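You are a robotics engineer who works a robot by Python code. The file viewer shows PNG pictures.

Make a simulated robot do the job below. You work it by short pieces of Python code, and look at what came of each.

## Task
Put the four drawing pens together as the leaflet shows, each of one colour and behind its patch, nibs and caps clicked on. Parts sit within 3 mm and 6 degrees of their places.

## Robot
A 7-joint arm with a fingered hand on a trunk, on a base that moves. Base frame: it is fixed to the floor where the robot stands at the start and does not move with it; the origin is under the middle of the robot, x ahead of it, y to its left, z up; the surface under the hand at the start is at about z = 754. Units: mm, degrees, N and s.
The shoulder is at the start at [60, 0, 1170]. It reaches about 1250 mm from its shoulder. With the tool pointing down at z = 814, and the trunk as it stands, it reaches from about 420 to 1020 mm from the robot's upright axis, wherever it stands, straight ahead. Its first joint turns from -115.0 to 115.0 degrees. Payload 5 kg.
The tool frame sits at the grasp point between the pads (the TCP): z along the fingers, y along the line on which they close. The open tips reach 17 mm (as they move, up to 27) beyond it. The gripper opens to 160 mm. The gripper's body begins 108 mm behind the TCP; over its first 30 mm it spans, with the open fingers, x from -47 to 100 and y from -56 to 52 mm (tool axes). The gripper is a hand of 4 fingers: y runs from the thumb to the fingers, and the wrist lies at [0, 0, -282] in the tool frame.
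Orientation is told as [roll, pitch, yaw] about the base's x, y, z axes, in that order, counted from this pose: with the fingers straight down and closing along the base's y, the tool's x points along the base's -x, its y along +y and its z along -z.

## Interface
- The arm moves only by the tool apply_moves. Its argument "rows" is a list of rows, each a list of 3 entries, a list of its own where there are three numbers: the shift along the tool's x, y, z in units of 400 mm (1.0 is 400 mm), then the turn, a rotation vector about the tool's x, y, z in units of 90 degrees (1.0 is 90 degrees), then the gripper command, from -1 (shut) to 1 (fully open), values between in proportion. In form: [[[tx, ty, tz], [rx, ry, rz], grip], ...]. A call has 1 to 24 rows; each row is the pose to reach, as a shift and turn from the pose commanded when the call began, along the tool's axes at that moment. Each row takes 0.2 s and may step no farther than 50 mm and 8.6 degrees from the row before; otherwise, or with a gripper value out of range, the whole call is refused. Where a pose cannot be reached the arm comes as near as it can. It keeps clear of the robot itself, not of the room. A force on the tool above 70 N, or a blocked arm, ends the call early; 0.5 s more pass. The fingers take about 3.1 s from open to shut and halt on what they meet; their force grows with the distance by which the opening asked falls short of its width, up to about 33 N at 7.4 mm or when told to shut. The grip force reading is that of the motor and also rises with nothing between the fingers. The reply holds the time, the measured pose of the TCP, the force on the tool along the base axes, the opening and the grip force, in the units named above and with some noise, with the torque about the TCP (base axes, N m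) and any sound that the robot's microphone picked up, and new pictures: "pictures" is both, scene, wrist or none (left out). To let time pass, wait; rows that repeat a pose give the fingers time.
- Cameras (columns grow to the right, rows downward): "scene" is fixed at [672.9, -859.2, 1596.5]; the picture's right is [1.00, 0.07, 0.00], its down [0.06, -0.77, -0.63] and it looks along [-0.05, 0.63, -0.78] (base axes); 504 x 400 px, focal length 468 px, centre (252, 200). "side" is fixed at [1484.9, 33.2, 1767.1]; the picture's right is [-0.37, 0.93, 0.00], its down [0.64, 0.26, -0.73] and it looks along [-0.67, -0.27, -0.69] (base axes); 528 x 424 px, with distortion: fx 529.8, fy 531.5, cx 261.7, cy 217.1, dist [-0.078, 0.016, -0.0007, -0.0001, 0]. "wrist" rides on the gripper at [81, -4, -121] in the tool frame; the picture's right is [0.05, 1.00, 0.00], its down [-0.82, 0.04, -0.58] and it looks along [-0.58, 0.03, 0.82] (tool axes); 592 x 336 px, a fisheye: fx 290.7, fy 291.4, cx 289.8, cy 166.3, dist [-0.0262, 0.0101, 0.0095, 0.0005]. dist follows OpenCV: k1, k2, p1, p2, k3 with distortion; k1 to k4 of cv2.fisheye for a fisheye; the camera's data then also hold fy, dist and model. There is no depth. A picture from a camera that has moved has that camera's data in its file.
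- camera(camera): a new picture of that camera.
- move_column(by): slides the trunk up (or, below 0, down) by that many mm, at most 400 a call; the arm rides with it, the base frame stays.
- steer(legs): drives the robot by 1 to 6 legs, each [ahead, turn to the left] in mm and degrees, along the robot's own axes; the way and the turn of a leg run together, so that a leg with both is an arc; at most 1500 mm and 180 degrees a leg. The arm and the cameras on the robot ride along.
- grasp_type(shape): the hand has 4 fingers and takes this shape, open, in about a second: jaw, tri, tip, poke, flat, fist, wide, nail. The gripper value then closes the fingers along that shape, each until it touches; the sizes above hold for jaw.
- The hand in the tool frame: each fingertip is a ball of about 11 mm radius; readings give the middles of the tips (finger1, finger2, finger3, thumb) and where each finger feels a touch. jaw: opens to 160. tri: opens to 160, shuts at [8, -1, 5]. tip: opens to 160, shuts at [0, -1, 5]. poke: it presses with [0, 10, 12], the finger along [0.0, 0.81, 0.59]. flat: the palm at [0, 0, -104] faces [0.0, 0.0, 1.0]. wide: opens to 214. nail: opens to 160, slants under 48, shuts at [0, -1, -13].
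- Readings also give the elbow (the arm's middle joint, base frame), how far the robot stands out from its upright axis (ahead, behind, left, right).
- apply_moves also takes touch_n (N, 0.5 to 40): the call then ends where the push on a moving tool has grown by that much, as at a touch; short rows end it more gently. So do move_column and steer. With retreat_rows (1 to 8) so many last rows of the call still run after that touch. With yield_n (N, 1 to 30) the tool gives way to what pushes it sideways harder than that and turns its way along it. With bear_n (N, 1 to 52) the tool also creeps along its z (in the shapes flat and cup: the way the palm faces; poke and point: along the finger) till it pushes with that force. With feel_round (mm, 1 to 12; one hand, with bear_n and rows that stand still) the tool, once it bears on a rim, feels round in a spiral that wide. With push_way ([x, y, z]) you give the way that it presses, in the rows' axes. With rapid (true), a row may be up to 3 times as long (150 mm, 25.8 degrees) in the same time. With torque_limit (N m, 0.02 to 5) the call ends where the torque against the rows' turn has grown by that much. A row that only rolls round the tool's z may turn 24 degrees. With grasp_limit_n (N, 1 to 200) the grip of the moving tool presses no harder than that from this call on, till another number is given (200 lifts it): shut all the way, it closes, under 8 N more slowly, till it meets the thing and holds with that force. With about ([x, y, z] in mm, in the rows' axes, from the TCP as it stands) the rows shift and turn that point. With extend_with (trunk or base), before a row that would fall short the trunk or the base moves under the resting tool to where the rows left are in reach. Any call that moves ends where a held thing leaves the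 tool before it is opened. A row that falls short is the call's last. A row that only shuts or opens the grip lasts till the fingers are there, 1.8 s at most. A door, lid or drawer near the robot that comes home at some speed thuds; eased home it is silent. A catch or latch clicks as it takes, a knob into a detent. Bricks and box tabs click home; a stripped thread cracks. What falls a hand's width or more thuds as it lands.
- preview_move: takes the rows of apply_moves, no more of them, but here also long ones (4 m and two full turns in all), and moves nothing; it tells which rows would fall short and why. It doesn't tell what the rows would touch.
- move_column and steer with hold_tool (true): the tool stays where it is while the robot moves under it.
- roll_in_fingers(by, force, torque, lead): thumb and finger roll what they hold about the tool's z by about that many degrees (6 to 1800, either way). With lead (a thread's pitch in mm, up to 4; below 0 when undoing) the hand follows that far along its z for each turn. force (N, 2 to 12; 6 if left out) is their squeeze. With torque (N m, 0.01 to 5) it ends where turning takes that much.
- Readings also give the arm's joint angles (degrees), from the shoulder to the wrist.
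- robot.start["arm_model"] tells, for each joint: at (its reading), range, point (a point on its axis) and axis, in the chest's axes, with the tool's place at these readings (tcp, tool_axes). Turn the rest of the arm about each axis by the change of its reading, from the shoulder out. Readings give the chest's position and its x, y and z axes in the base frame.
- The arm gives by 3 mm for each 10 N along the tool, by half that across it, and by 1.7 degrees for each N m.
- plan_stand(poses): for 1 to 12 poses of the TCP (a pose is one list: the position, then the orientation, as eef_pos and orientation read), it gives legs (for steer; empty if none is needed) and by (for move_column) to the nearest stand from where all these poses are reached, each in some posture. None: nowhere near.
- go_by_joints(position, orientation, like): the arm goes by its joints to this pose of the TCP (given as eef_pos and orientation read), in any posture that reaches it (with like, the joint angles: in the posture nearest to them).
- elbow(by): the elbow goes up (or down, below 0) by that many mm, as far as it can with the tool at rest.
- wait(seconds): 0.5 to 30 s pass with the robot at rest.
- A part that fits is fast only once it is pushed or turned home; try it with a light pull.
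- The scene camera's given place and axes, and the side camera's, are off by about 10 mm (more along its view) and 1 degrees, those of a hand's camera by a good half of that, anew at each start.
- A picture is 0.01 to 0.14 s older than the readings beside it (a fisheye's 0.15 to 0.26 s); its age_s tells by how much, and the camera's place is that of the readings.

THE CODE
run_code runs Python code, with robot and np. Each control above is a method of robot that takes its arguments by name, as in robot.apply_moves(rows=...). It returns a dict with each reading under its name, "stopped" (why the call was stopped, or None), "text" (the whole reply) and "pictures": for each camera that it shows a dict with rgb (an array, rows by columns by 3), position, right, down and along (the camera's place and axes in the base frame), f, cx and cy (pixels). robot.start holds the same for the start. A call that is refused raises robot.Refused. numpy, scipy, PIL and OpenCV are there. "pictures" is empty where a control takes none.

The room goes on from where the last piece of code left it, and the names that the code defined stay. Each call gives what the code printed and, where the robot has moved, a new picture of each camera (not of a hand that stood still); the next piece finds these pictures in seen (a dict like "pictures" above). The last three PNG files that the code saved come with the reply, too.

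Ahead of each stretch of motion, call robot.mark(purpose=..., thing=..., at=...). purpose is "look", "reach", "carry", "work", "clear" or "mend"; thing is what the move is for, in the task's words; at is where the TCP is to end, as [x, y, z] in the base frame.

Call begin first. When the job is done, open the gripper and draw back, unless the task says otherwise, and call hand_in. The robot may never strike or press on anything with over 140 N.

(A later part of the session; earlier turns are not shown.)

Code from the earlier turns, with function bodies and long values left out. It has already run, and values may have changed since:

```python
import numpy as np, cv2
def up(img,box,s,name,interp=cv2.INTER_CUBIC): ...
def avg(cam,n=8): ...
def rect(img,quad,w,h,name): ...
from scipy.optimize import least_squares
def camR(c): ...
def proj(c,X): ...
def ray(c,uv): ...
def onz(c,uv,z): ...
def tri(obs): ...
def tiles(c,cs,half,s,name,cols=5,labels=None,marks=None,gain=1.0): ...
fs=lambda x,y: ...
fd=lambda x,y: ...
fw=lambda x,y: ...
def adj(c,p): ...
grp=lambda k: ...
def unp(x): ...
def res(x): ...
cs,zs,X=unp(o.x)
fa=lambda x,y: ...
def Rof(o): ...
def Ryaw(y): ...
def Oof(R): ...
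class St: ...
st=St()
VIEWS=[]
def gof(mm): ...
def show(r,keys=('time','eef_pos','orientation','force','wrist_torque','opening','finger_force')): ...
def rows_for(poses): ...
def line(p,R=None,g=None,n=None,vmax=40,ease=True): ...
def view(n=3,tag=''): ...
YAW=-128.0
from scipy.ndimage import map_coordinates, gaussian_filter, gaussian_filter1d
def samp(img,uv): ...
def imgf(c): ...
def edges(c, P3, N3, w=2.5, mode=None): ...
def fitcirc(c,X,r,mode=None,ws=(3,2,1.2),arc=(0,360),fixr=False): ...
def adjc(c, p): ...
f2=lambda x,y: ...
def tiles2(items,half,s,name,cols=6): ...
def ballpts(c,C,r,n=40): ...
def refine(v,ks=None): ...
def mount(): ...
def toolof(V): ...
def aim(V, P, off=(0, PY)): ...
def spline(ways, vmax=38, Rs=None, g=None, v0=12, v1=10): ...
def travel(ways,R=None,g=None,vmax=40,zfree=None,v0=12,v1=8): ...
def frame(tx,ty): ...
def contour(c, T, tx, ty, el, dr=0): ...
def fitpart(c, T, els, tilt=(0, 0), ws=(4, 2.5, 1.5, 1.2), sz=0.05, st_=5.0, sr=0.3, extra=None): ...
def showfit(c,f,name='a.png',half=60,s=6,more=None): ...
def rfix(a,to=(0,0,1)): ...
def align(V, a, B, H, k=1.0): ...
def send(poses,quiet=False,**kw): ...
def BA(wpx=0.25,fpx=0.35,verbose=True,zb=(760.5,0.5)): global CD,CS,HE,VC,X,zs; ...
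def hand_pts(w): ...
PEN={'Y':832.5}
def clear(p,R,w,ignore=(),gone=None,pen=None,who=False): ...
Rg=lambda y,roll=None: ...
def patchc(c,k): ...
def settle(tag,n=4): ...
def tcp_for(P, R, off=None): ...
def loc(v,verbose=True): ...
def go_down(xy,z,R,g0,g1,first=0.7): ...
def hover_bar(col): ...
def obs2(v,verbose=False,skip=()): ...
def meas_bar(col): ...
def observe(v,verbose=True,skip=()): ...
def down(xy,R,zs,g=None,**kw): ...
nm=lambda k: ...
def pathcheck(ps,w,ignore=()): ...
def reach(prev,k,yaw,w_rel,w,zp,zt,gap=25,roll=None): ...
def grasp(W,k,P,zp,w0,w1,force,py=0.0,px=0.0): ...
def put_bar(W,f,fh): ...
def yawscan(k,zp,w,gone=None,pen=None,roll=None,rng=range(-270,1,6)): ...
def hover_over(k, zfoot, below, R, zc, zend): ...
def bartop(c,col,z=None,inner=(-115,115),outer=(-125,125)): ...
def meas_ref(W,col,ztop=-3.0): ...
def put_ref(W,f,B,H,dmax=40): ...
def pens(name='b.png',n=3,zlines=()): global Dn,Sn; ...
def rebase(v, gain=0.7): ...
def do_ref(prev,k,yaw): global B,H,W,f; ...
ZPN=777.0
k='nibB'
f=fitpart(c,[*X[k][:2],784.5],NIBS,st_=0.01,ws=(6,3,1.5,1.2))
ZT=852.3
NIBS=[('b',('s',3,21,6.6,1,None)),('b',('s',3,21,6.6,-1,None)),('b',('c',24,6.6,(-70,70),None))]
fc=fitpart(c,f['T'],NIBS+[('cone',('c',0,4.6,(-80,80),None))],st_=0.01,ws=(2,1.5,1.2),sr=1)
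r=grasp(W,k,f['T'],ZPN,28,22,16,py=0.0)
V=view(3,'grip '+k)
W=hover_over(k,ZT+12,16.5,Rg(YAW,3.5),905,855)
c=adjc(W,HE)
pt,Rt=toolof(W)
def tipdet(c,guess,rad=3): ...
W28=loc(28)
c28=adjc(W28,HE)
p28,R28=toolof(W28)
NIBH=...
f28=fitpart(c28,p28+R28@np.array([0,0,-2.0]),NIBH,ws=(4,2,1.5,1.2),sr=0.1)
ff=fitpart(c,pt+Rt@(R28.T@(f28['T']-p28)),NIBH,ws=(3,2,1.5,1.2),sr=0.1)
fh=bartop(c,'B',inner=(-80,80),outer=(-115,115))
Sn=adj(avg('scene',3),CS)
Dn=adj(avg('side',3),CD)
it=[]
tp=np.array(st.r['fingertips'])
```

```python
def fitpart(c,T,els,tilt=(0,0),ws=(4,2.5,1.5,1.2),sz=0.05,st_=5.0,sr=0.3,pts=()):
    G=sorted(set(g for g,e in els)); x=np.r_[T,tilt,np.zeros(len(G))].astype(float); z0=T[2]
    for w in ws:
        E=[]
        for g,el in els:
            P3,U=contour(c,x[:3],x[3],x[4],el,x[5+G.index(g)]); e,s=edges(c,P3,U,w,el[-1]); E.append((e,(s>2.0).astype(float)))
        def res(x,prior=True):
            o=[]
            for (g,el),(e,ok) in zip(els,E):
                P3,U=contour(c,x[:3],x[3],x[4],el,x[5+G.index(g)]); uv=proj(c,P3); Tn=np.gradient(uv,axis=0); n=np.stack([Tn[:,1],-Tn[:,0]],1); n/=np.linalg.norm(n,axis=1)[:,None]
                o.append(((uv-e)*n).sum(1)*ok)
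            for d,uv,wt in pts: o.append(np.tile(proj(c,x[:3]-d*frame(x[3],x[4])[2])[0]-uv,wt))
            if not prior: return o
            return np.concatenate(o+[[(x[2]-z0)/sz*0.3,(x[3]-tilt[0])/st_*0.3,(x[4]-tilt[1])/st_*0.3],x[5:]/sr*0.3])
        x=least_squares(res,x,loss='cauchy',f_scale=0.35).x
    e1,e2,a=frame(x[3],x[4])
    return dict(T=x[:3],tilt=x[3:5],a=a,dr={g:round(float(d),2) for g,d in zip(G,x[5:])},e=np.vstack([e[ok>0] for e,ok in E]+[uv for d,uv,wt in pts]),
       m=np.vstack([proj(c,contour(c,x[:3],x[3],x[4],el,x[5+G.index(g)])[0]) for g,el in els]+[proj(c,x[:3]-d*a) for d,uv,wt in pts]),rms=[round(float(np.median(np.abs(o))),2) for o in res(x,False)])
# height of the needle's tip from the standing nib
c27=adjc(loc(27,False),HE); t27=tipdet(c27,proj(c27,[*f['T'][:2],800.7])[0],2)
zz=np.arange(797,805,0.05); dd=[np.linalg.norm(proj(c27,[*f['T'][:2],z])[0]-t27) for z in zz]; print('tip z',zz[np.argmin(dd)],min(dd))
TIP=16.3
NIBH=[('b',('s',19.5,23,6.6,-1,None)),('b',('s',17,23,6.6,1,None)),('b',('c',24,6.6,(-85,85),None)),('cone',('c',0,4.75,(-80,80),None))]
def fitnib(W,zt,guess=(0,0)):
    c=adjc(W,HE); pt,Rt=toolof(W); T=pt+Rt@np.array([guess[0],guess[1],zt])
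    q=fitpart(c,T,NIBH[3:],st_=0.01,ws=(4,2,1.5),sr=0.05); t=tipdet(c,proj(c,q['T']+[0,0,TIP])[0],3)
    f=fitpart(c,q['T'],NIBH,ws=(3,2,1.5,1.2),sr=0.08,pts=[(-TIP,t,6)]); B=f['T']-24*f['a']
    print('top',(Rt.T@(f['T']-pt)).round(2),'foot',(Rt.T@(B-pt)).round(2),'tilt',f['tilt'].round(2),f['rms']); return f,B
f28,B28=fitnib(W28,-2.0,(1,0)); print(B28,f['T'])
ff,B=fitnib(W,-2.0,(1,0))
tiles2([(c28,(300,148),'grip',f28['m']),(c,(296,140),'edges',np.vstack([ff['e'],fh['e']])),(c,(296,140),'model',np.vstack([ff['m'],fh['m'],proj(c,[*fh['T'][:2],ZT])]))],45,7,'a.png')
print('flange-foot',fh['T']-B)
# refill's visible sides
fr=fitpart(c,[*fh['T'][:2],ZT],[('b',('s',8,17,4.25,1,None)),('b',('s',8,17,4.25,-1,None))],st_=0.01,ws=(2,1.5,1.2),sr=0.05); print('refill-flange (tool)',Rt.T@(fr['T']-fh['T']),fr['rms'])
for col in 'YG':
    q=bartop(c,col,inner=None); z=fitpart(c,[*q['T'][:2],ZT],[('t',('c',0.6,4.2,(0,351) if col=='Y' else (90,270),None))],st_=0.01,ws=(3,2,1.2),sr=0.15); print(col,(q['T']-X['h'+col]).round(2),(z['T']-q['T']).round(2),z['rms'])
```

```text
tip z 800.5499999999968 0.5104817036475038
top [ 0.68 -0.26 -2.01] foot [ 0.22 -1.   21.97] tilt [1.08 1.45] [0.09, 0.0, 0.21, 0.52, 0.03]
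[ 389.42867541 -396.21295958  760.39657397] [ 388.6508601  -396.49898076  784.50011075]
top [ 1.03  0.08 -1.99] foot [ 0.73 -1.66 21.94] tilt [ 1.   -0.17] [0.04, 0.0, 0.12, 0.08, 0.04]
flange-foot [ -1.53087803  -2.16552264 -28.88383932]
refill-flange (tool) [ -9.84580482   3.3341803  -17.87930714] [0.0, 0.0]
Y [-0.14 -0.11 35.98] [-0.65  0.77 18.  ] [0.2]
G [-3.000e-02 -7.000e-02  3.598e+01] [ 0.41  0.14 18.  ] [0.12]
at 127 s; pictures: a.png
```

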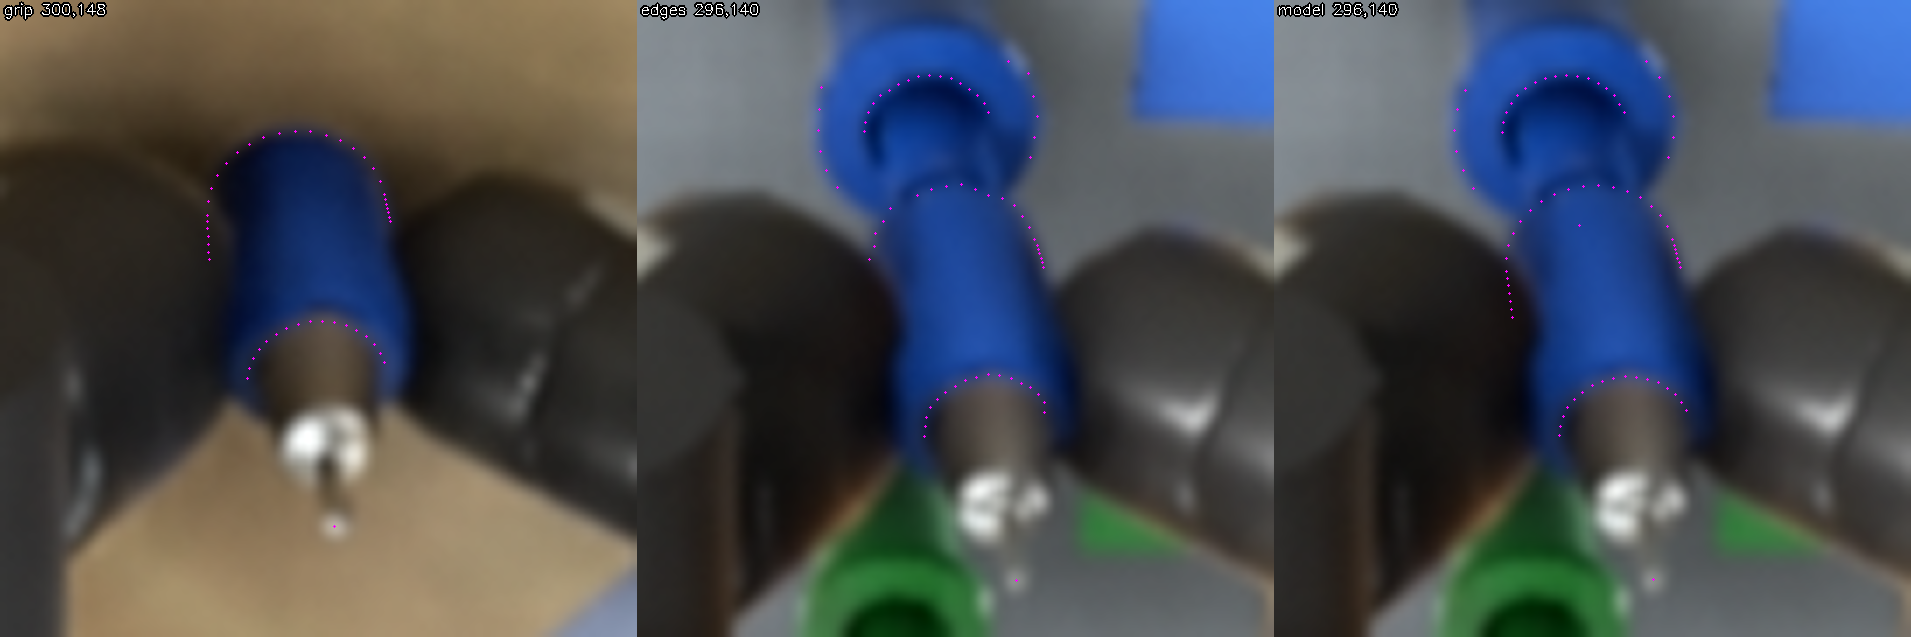

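```python
H=np.r_[fh['T'][:2],ZT]
Rn,xy,z0=align(W,ff['a'],B,H,k=0.7); print(Oof(Rn).round(1),(xy-st.p[:2]).round(1),z0)
r=down(xy,Rn,[z0+7,z0+3,z0+0.5,z0-2,z0-5,z0-9,z0-13,z0-16,z0-18,z0-20],touch_n=3)
print('depth',z0-r['eef_pos'][2])
V=view(2,'on '+k); up(V['rgb'],(220,60,380,210),6,'a.png')
```

```text
[   4.1    0.3 -128. ] [-1.8 -2.1] 874.4060046051318
time: 129.1 | eef_pos: [721.5, -300.7, 870.7] | orientation: [4.0, 0.1, -127.8] | force: [0.0, 0.2, -0.3] | wrist_torque: [-0.03, -0.05, 0.0] | opening: 10.5 | finger_force: 16.0 | fingertips: [[29.3, 94.4, 5.6], [0.1, 13.0, 5.8], [-29.3, 94.2, 3.8], [0.0, -17.3, 2.3]] | touch: [-, [-0.5, 5.4, 4.5], -, [1.2, -7.4, 3.4]] | stopped in row 7: the force on the tool changed by as much as was asked; the commanded pose now lies on the row's line, as far along as the tool got
   meas-cmd [0.6 0.5 0. ]
depth 3.7060046051317386
view 30 on nibB cam in tool [  80.5   -5.7 -120.3]
at 129 s; pictures: scene, wrist, side, a.png
```

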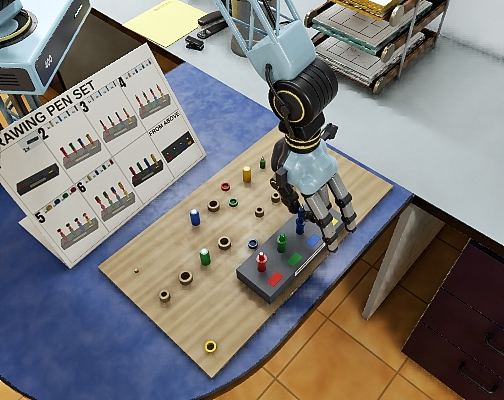

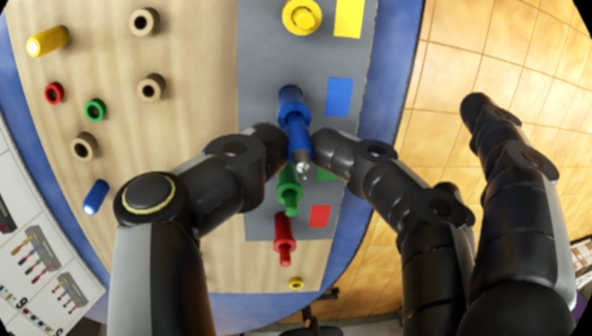

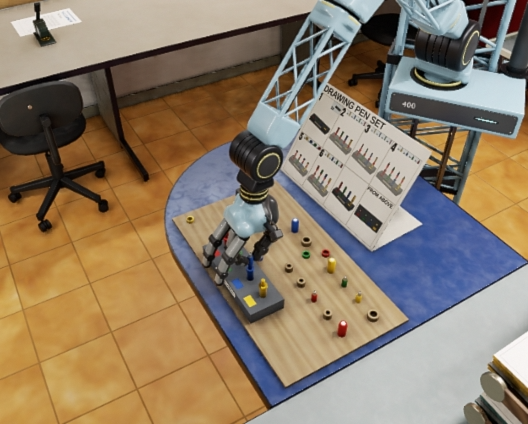

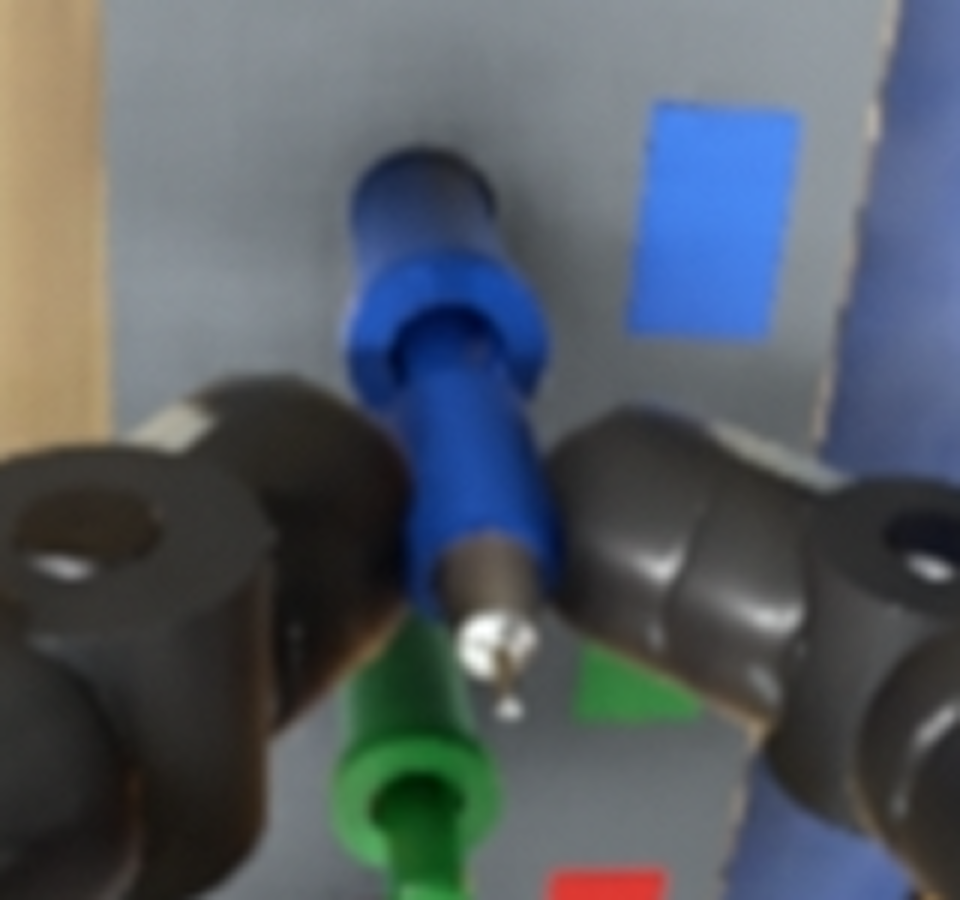

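```python
v=len(VIEWS)-1; obs2(v); W=loc(v); c=adjc(W,HE); pt,Rt=toolof(W)
ff,B=fitnib(W,-2.0,(1,0)); fh=bartop(c,'B',inner=(-70,70),outer=(-105,105)); print('flange-hole',(fh['T']-X['hB']).round(2),fh['rms'],'flange-foot',fh['T']-B)
tiles2([(c,(296,140),'edges',np.vstack([ff['e'],fh['e']])),(c,(296,140),'model',np.vstack([ff['m'],fh['m']]))],45,7,'a.png')
pens()
```

```text
marks ['pR', 'pB']
loc 2 marks corr [ 0.57 -0.55  0.15 -0.01  0.   -0.  ] tool-cmd [-0.73  0.85  0.69]
top [ 0.96  0.01 -2.  ] foot [ 0.85 -1.79 21.93] tilt [ 0.34 -0.13] [0.07, 0.0, 0.15, 0.15, 0.02]
flange-hole [-0.35 -0.46 35.98] [0.11, 0.11, 0.12] flange-foot [  0.75573752   0.05167547 -15.09126515]
at 129 s; pictures: a.png, b.png
```

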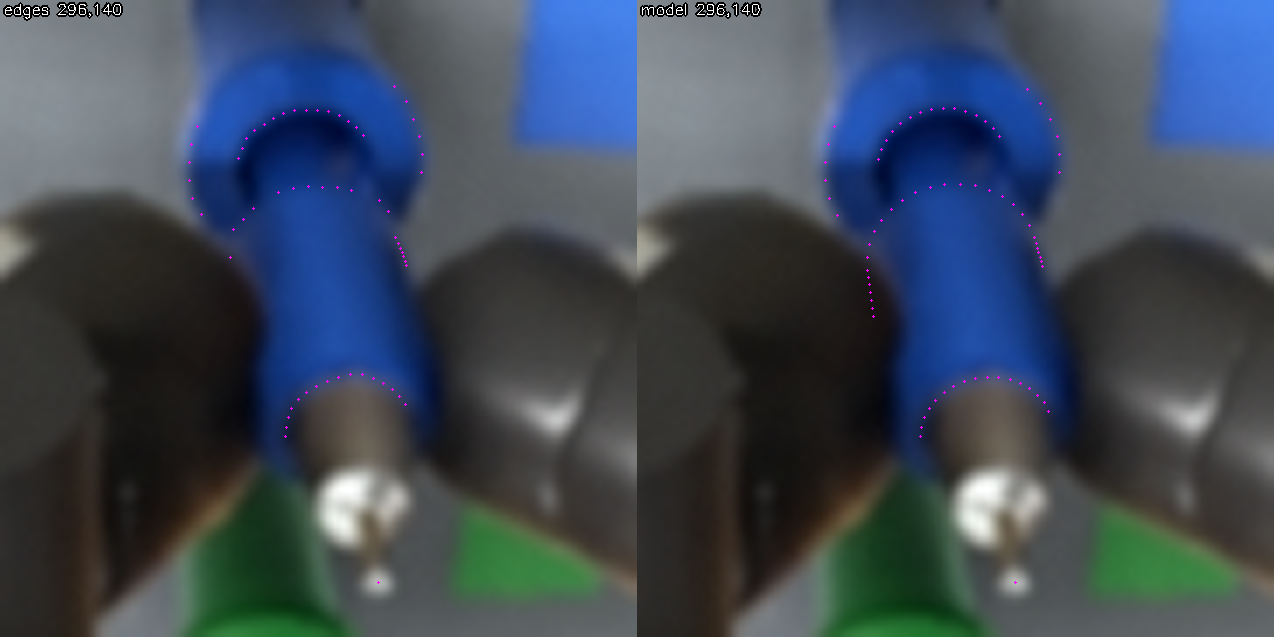

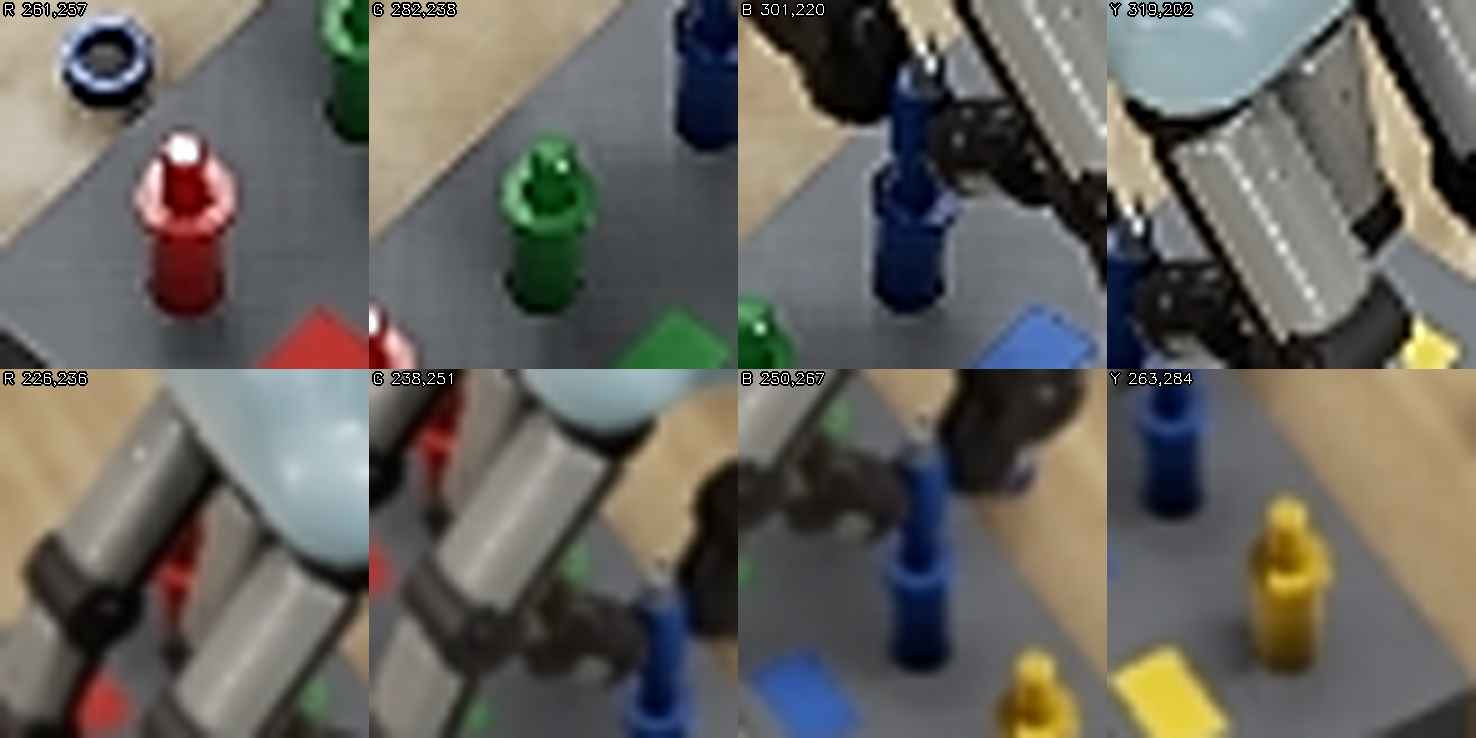

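```python
robot.mark(purpose='work',thing='blue nib',at=[float(xy[0]),float(xy[1]),855.5])
xy=st.p[:2]+(fh['T']-B)[:2]*0.8; zf=st.p[2]-15.1; print(zf)
r=down(xy,Rn,np.arange(st.p[2]-1.5,zf-3,-2.0),touch_n=9)
print('over the flange',r['eef_pos'][2]-zf)
```

```text
855.6
time: 131.2 | eef_pos: [721.2, -299.6, 855.1] | orientation: [4.1, 0.1, -127.8] | force: [0.0, 0.1, 3.5] | wrist_torque: [-0.02, 0.02, 0.0] | opening: 10.5 | finger_force: 16.1 | fingertips: [[29.3, 94.4, 5.6], [0.1, 13.0, 5.8], [-29.3, 94.2, 3.8], [0.0, -17.3, 2.3]] | touch: [-, [-0.7, 5.7, 5.2], -, [0.9, -7.1, 3.4]]
   meas-cmd [-0.3  1.6  1.9]
over the flange -0.5
at 131 s; pictures: scene, wrist, side
```

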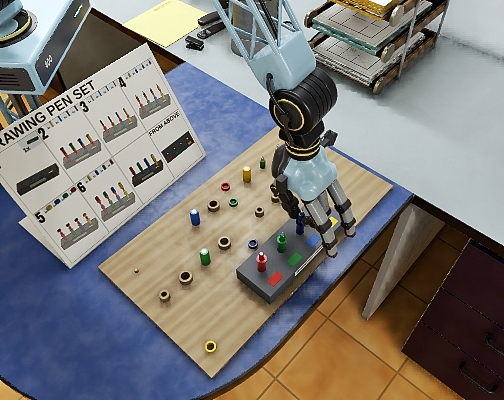

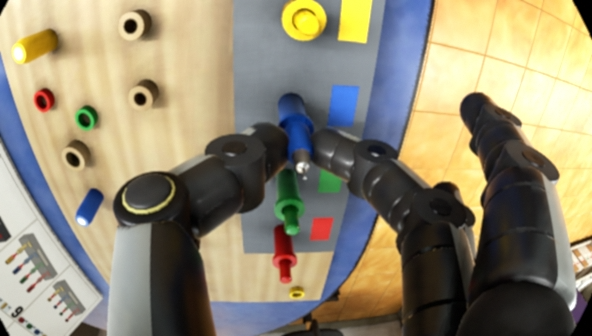

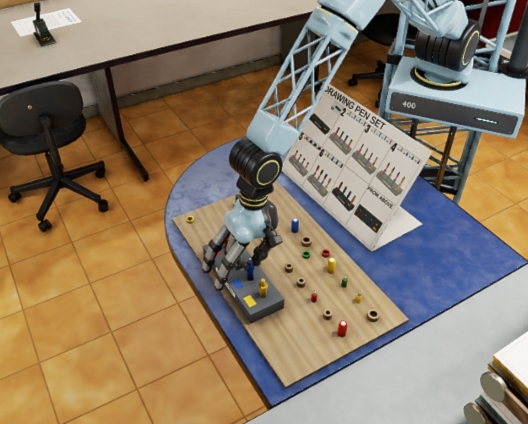

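```python
r=down(xy,Rn,st.p[2]-np.arange(1,6.1,1.0),touch_n=15)
print(r['text'])
V=view(2,'pressed '+k); up(V['rgb'],(220,60,380,210),6,'a.png')
```

```text
time: 132.7 | eef_pos: [721.0, -301.8, 852.1] | orientation: [4.1, 0.2, -127.8] | force: [0.5, 0.7, 10.5] | wrist_torque: [0.02, -0.02, 0.0] | opening: 10.9 | finger_force: 15.7 | fingertips: [[29.3, 94.4, 5.6], [0.1, 13.0, 5.8], [-29.3, 94.2, 3.8], [0.0, -17.3, 2.3]] | touch: [-, [0.0, 6.0, 5.4], -, [0.9, -7.4, 4.0]] | heard: snap
   meas-cmd [-0.5 -0.6  4.9]
time: 132.7
eef_pos: [721.0, -301.8, 852.1]
orientation: [4.1, 0.2, -127.8]
force: [0.5, 0.7, 10.5]
wrist_torque: [0.02, -0.02, 0.0]
opening: 10.9
finger_force: 15.7
shape: tip
fingertips: [[29.3, 94.4, 5.6], [0.1, 13.0, 5.8], [-29.3, 94.2, 3.8], [0.0, -17.3, 2.3]]
touch: [-, [0.0, 6.0, 5.4], -, [0.9, -7.4, 4.0]]
joint angles: [18.0, 47.8, -8.7, 95.8, 10.3, 33.1, 5.8]
elbow: [438.4, -128.0, 1475.5]
joints allow a turn about the tool's z of: [200.0, -230.0]
trunk travel left (down, up): [-525.0, 465.0]
robot x, y, heading: [0.1, 1.3, -0.1]
stands out: [831.0, 310.0, 350.0, 400.0]
chest position: [-1.5, 0.2, 1169.4]
chest axes: [[1.0, 0.0, 0.0005], [0.0, 1.0, -0.0002], [-0.0005, 0.0002, 1.0]]
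heard: snap
view 31 pressed nibB cam in tool [  81.    -4.  -120.4]
at 133 s; pictures: scene, wrist, side, a.png
```

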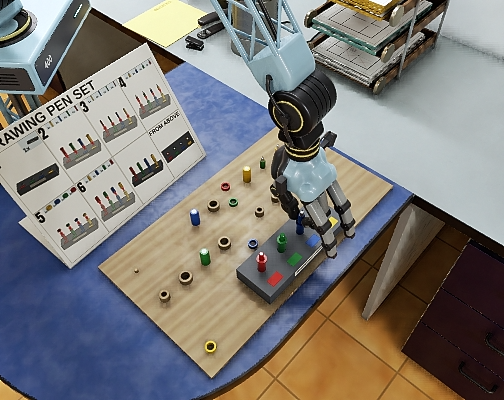

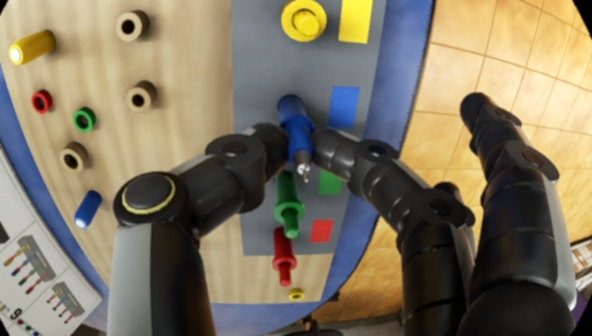

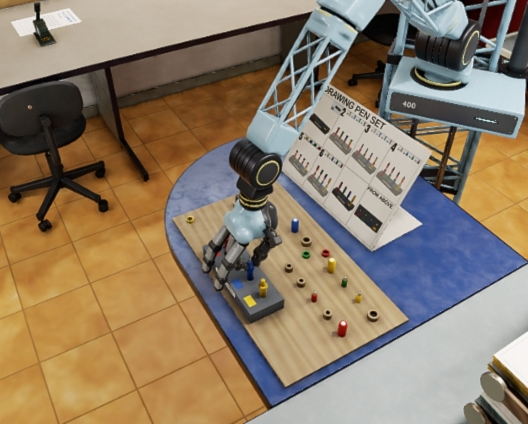

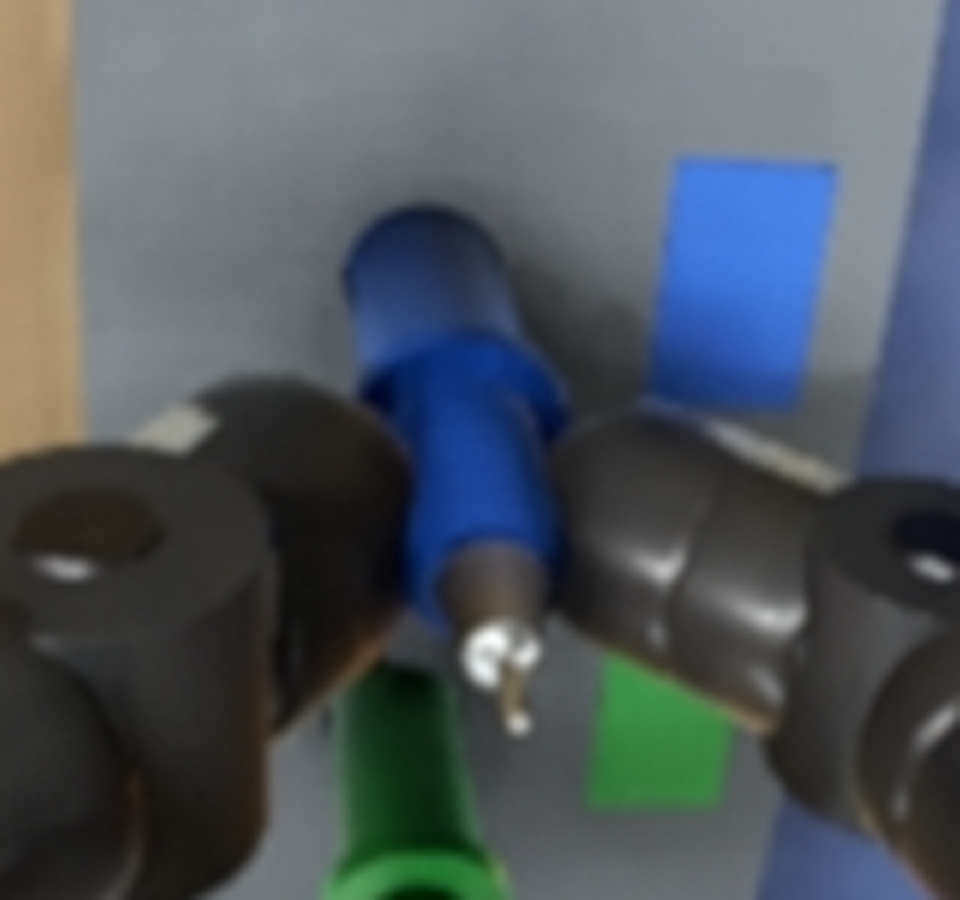

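```python
zs_=st.p[2]
r=down(xy,Rn,[zs_+3,zs_+5]); r=down(xy,Rn,[zs_+7,zs_+9],touch_n=5)
V=settle('pull '+k); v=len(VIEWS)-1; obs2(v); W=loc(v)
tiles2([(VIEWS[31],(296,130),'pressed',None),(V,(296,130),'pulled',None)],55,6,'a.png')
pens(zlines=(834.3,))
```

```text
time: 133.6 | eef_pos: [720.4, -299.8, 853.1] | orientation: [4.1, 0.2, -127.8] | force: [0.1, -0.2, 2.9] | wrist_torque: [0.04, 0.02, 0.04] | opening: 10.8 | finger_force: 16.4 | fingertips: [[29.3, 94.4, 5.6], [0.1, 13.0, 5.8], [-29.3, 94.2, 3.8], [0.0, -17.3, 2.3]] | touch: [-, [0.5, 5.4, 4.9], -, [0.0, -7.2, 2.7]]
   meas-cmd [-1.1  1.4  0.9]
time: 134.4 | eef_pos: [721.1, -300.2, 856.4] | orientation: [4.0, 0.1, -127.8] | force: [0.8, 0.8, 0.7] | wrist_torque: [-0.01, -0.01, -0.01] | opening: 10.8 | finger_force: 15.8 | fingertips: [[29.3, 94.4, 5.6], [0.1, 13.0, 5.8], [-29.3, 94.2, 3.8], [0.0, -17.3, 2.3]] | touch: [-, [-0.1, 6.7, 5.4], -, [1.7, -7.2, 4.0]]
   meas-cmd [-0.4  1.   0.2]
view 32 pull nibB cam in tool [  79.5   -3.5 -120.8]
marks ['pR', 'pB']
loc 2 marks corr [ 0.06  0.66 -0.92  0.02  0.01 -0.  ] tool-cmd [-1.09  0.13  0.52]
at 135 s; pictures: scene, wrist, side, a.png, b.png
```

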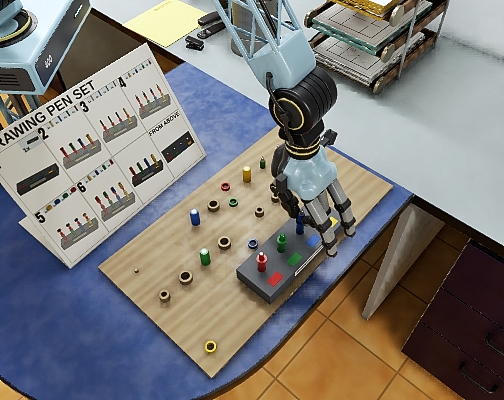

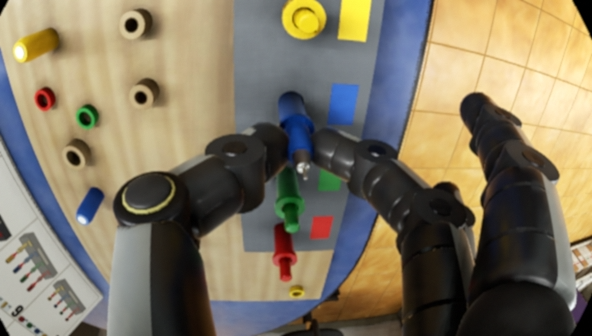

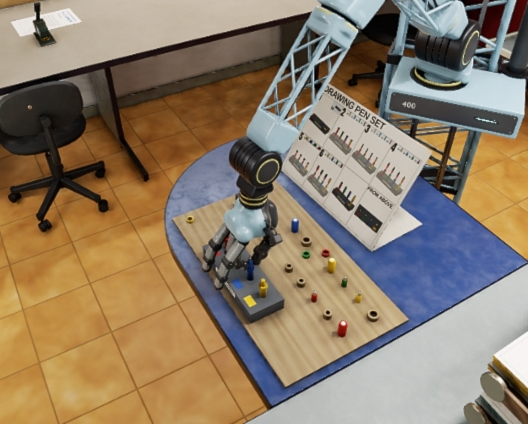

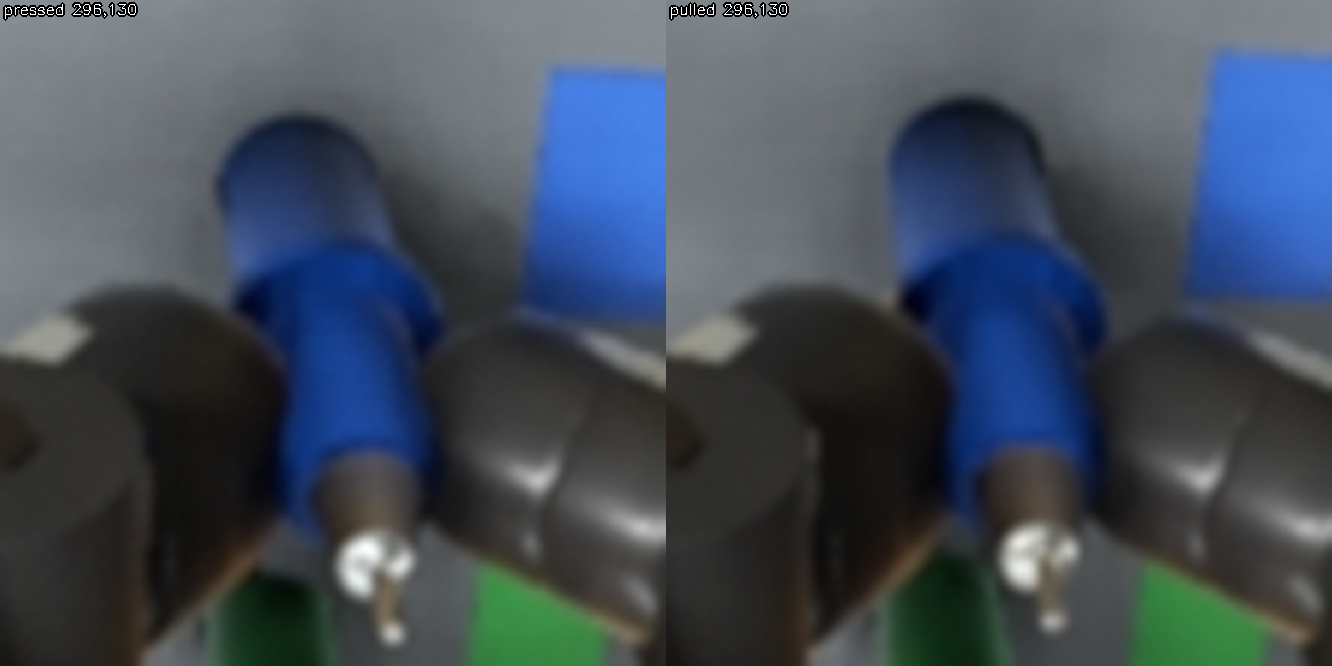

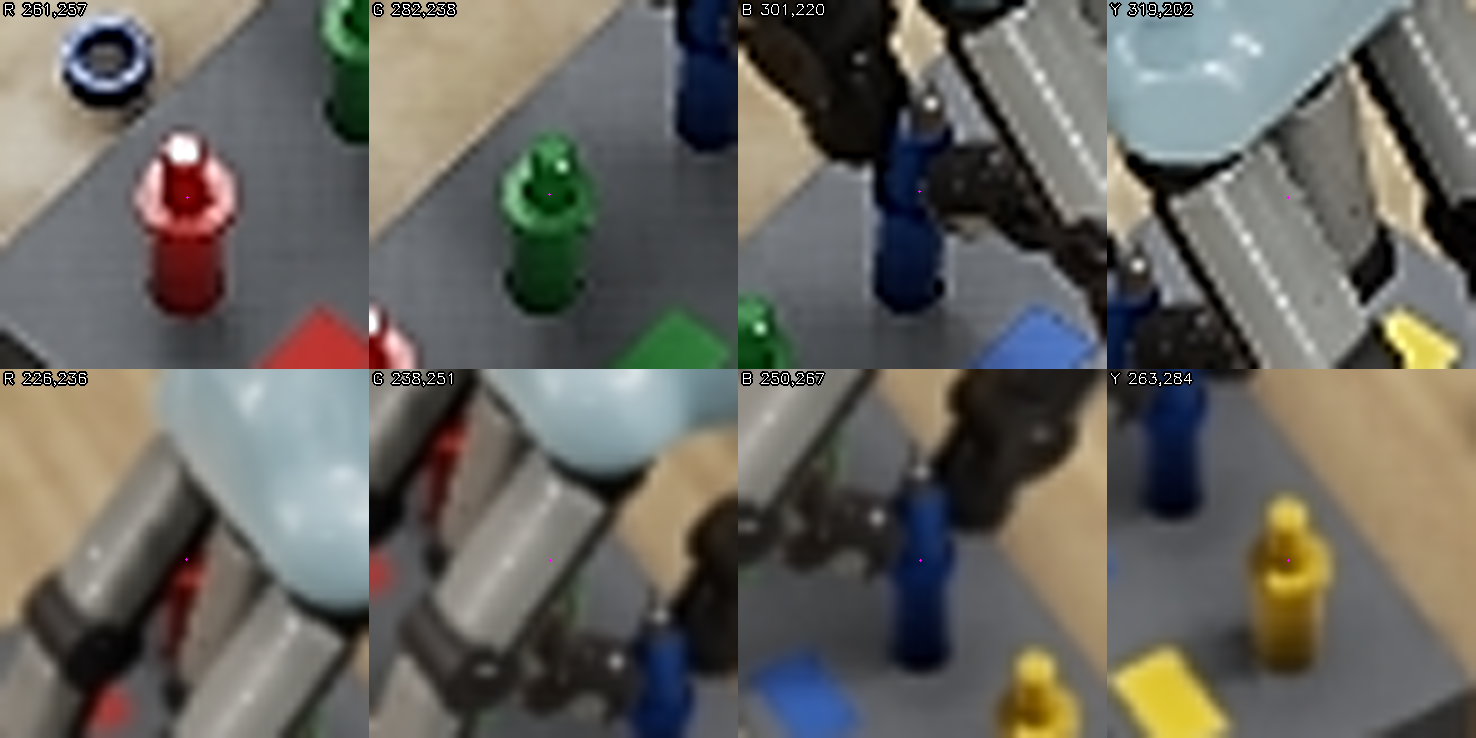

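```python
r=down(xy,Rn,[854.2,853.0]); PEN['B']=875
ZPN=779.0
def pre_nib(prev,k,yaw):
    global W,f
    reach(prev,k,yaw,26,28,ZPN,905,gap=22,roll=3.5); W=rebase(len(VIEWS)-1); c=adjc(W,HE)
    f=fitpart(c,[*X[k][:2],784.5],NIBS,st_=0.01,ws=(6,3,1.5,1.2),sr=0.15); print((f['T']-X[k]).round(2),f['dr'],f['rms'])
    showfit(c,f,'b.png',half=32,s=7,more=proj(c,[*f['T'][:2],800.7]))
k='nibR'; pre_nib('nibB',k,-90)
```

```text
time: 135.6 | eef_pos: [721.0, -301.9, 853.0] | orientation: [4.0, 0.1, -127.8] | force: [0.6, -0.3, 0.9] | wrist_torque: [0.02, -0.04, -0.01] | opening: 10.8 | finger_force: 16.5 | fingertips: [[29.3, 94.4, 5.6], [0.1, 13.0, 5.8], [-29.3, 94.2, 3.8], [0.0, -17.3, 2.3]] | touch: [-, [-0.2, 6.6, 4.8], -, [0.4, -7.0, 4.1]]
   meas-cmd [-0.5 -0.7  0. ]
rows 10 clearance (36.5, 'holder', [700.0, -144.0, 830.0])
time: 139.6 | eef_pos: [699.4, -141.8, 822.6] | orientation: [3.2, 0.0, -89.9] | force: [0.2, 0.6, 0.3] | wrist_torque: [0.0, -0.02, 0.02] | opening: 26.5 | finger_force: 0.0 | fingertips: [[30.3, 124.2, -14.4], [0.5, 22.8, 6.4], [-30.3, 124.5, -15.6], [-0.4, -25.7, 3.8]]
   meas-cmd [-0.9  1.9  0.4]
view 33 pre nibR cam in tool [  79.8   -4.4 -119.5]
marks []
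loc 0 marks corr [ 0.69 -0.1  -0.1   0.    0.    0.  ] tool-cmd [-1.19  0.16  0.16]
loc 0 marks corr [ 0.69 -0.1  -0.14  0.    0.    0.  ] tool-cmd [-1.19  0.16  0.22]
[  0.91  -1.47 -11.2 ] {'b': -0.01} [0.08, 0.08, 0.06]
at 140 s; pictures: scene, wrist, side, b.png
```

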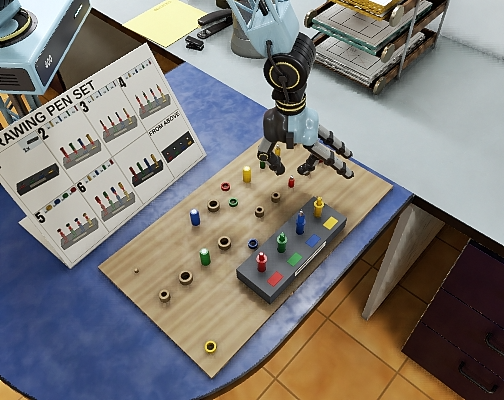

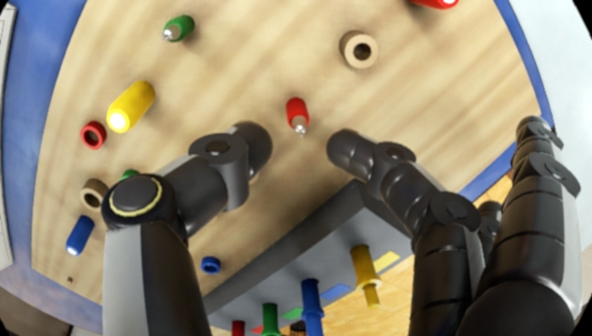

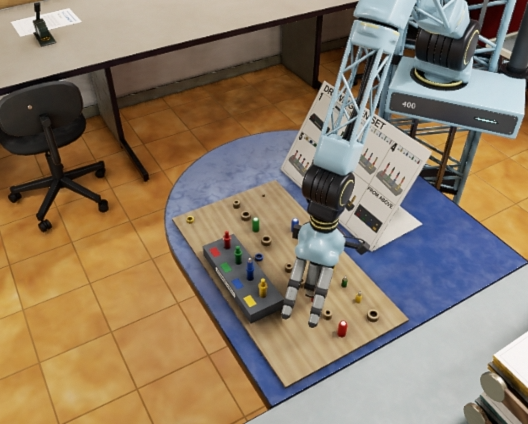

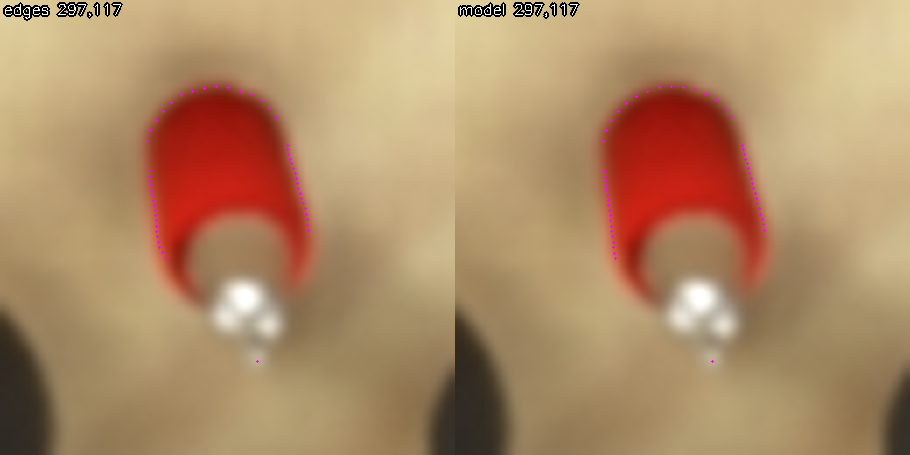

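```python
ZPN=778.5
def meas_nib(W,col,zt):
    c=adjc(W,HE); ff,B=fitnib(W,zt,(0.3,0))
    fh=bartop(c,col,inner=(-70,70),outer=(-105,105))
    it=[(c,(296,135),'',None),(c,(296,135),'model',np.vstack([ff['m'],fh['m'],proj(c,[*fh['T'][:2],ZT])]))]
    tiles2(it,48,7,'a.png'); print('flange-hole',(fh['T']-X['h'+col]).round(2),fh['rms'],'flange-foot',(fh['T']-B).round(2)); return ff,B,fh
r=grasp(W,k,f['T'],ZPN,28,22,16,py=0.0); assert 7<r['opening']<14
V=view(3,'grip '+k)
W=hover_over(k,ZT+18,18,Rg(YAW,3.5),912,855)
ff,B,fh=meas_nib(W,'R',-1.5)
```

```text
correction [  2.5  -1.6 -39.3] clearance (19.8, 'colrefB')
time: 142.8 | eef_pos: [701.7, -144.7, 783.0] | orientation: [3.2, 0.0, -90.0] | force: [0.1, 0.7, 0.0] | wrist_torque: [-0.02, -0.02, -0.01] | opening: 9.0 | finger_force: 16.1 | fingertips: [[30.7, 110.5, -3.0], [0.1, 15.4, 5.8], [-29.6, 108.7, -2.3], [-0.2, -16.3, 4.3]] | touch: [-, [-0.1, 6.9, 5.2], -, [0.2, -6.1, 4.5]]
   meas-cmd [-1.1  0.7  0.2]
view 34 grip nibR cam in tool [  80.6   -4.2 -121. ]
rows 13 clearance (27.8, 'colrefB', [703.0, -145.0, 802.0])
time: 145.9 | eef_pos: [647.8, -391.7, 892.6] | orientation: [3.6, -0.1, -127.9] | force: [0.7, -0.1, -0.2] | wrist_torque: [-0.01, -0.02, -0.01] | opening: 9.0 | finger_force: 15.8 | fingertips: [[30.3, 94.2, 3.5], [0.1, 15.4, 5.8], [-30.3, 94.8, 4.9], [-0.2, -16.3, 4.3]] | touch: [-, [-0.3, 7.0, 4.8], -, [-1.0, -5.6, 3.9]]
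   meas-cmd [-1.   1.5 -0.2]
view 35 hover nibR cam in tool [  81.2   -5.3 -119.7]
marks ['capG', 'capB', 'pR']
loc 3 marks corr [ 0.14 -0.64  0.77 -0.    0.02 -0.03] tool-cmd [-1.85  1.98  0.54]
top [ 1.27  1.43 -1.41] foot [ 0.36 -0.39 22.51] tilt [1.93 1.24] [0.08, 0.0, 0.1, 0.14, 1.9]
flange-hole [2.000e-02 8.400e-01 3.598e+01] [0.18, 0.08, 0.12] flange-foot [ -0.24  -0.67 -36.54]
at 146 s; pictures: scene, wrist, side, a.png
```

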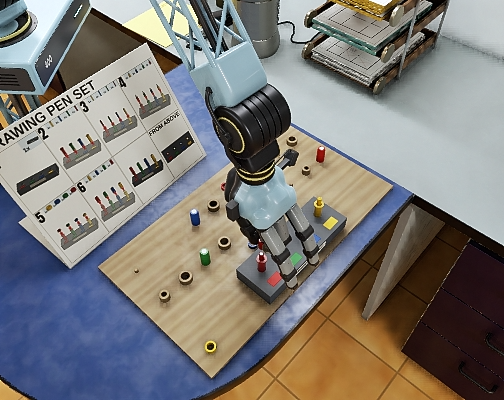

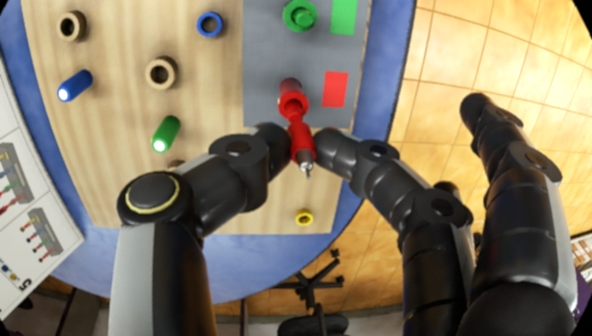

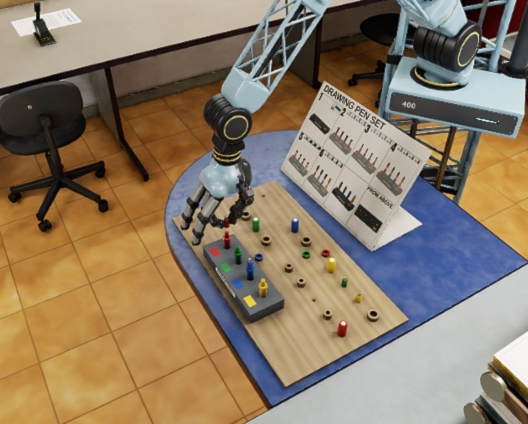

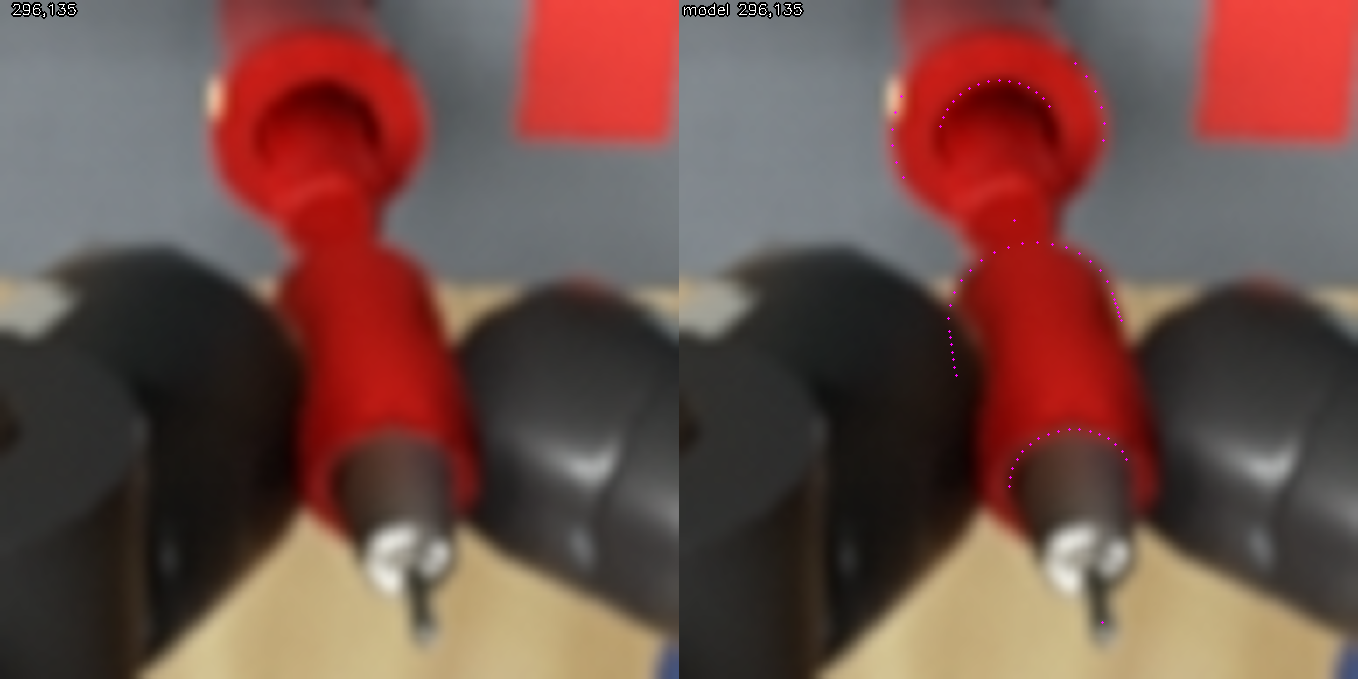

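```python
def fitnib(W,zt,guess=(0,0),tip=None):
    c=adjc(W,HE); pt,Rt=toolof(W); T=pt+Rt@np.array([guess[0],guess[1],zt])
    q=fitpart(c,T,NIBH[3:],st_=0.01,ws=(4,2,1.5),sr=0.05); t=tipdet(c,proj(c,q['T']+[0,0,TIP])[0],3) if tip is None else np.array(tip)
    f=fitpart(c,q['T'],NIBH,ws=(3,2,1.5,1.2),sr=0.08,pts=[(-TIP,t,6)]); B=f['T']-24*f['a']
    print('top',(Rt.T@(f['T']-pt)).round(2),'foot',(Rt.T@(B-pt)).round(2),'tilt',f['tilt'].round(2),f['rms']); return f,B
ff,B=fitnib(W,-2.0,(1,1),tip=(308.3,177.1)); pt,Rt=toolof(W)
H=np.r_[fh['T'][:2],ZT]+Rt@np.array([0,-0.4,0])*[1,1,0]
def slide_nib(W,ff,B,H,k):
    global xy,Rn,z0
    Rn,xy,z0=align(W,ff['a'],B,H,k=0.7); print(Oof(Rn).round(1),(xy-st.p[:2]).round(1),z0)
    robot.mark(purpose='work',thing=nm(k),at=[float(xy[0]),float(xy[1]),float(z0-19)])
    r=down(xy,Rn,[z0+13,z0+8,z0+4,z0+1.5,z0-0.5,z0-2.5,z0-5,z0-8.5,z0-12,z0-15,z0-17.5],touch_n=7)
    print('depth',z0-r['eef_pos'][2]); return r
r=slide_nib(W,ff,B,H,k)
```

```text
top [ 1.24  1.5  -1.97] foot [ 0.95 -0.43 21.95] tilt [ 1.23 -0.11] [0.08, 0.0, 0.14, 0.08, 0.03]
[   4.2    0.5 -128. ] [-1.2 -0.9] 873.6758622875783
time: 149.2 | eef_pos: [647.4, -392.6, 856.1] | orientation: [4.1, 0.5, -127.9] | force: [0.1, 0.0, -0.8] | wrist_torque: [0.0, 0.0, -0.02] | opening: 8.9 | finger_force: 16.1 | fingertips: [[30.3, 94.2, 3.5], [0.0, 13.8, 6.1], [-30.3, 94.8, 4.9], [-0.2, -16.3, 4.3]] | touch: [-, [0.0, 7.8, 5.7], -, [0.7, -5.2, 3.7]]
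   meas-cmd [-0.2  1.5 -0.1]
depth 17.575862287578275
at 149 s; pictures: scene, wrist, side
```

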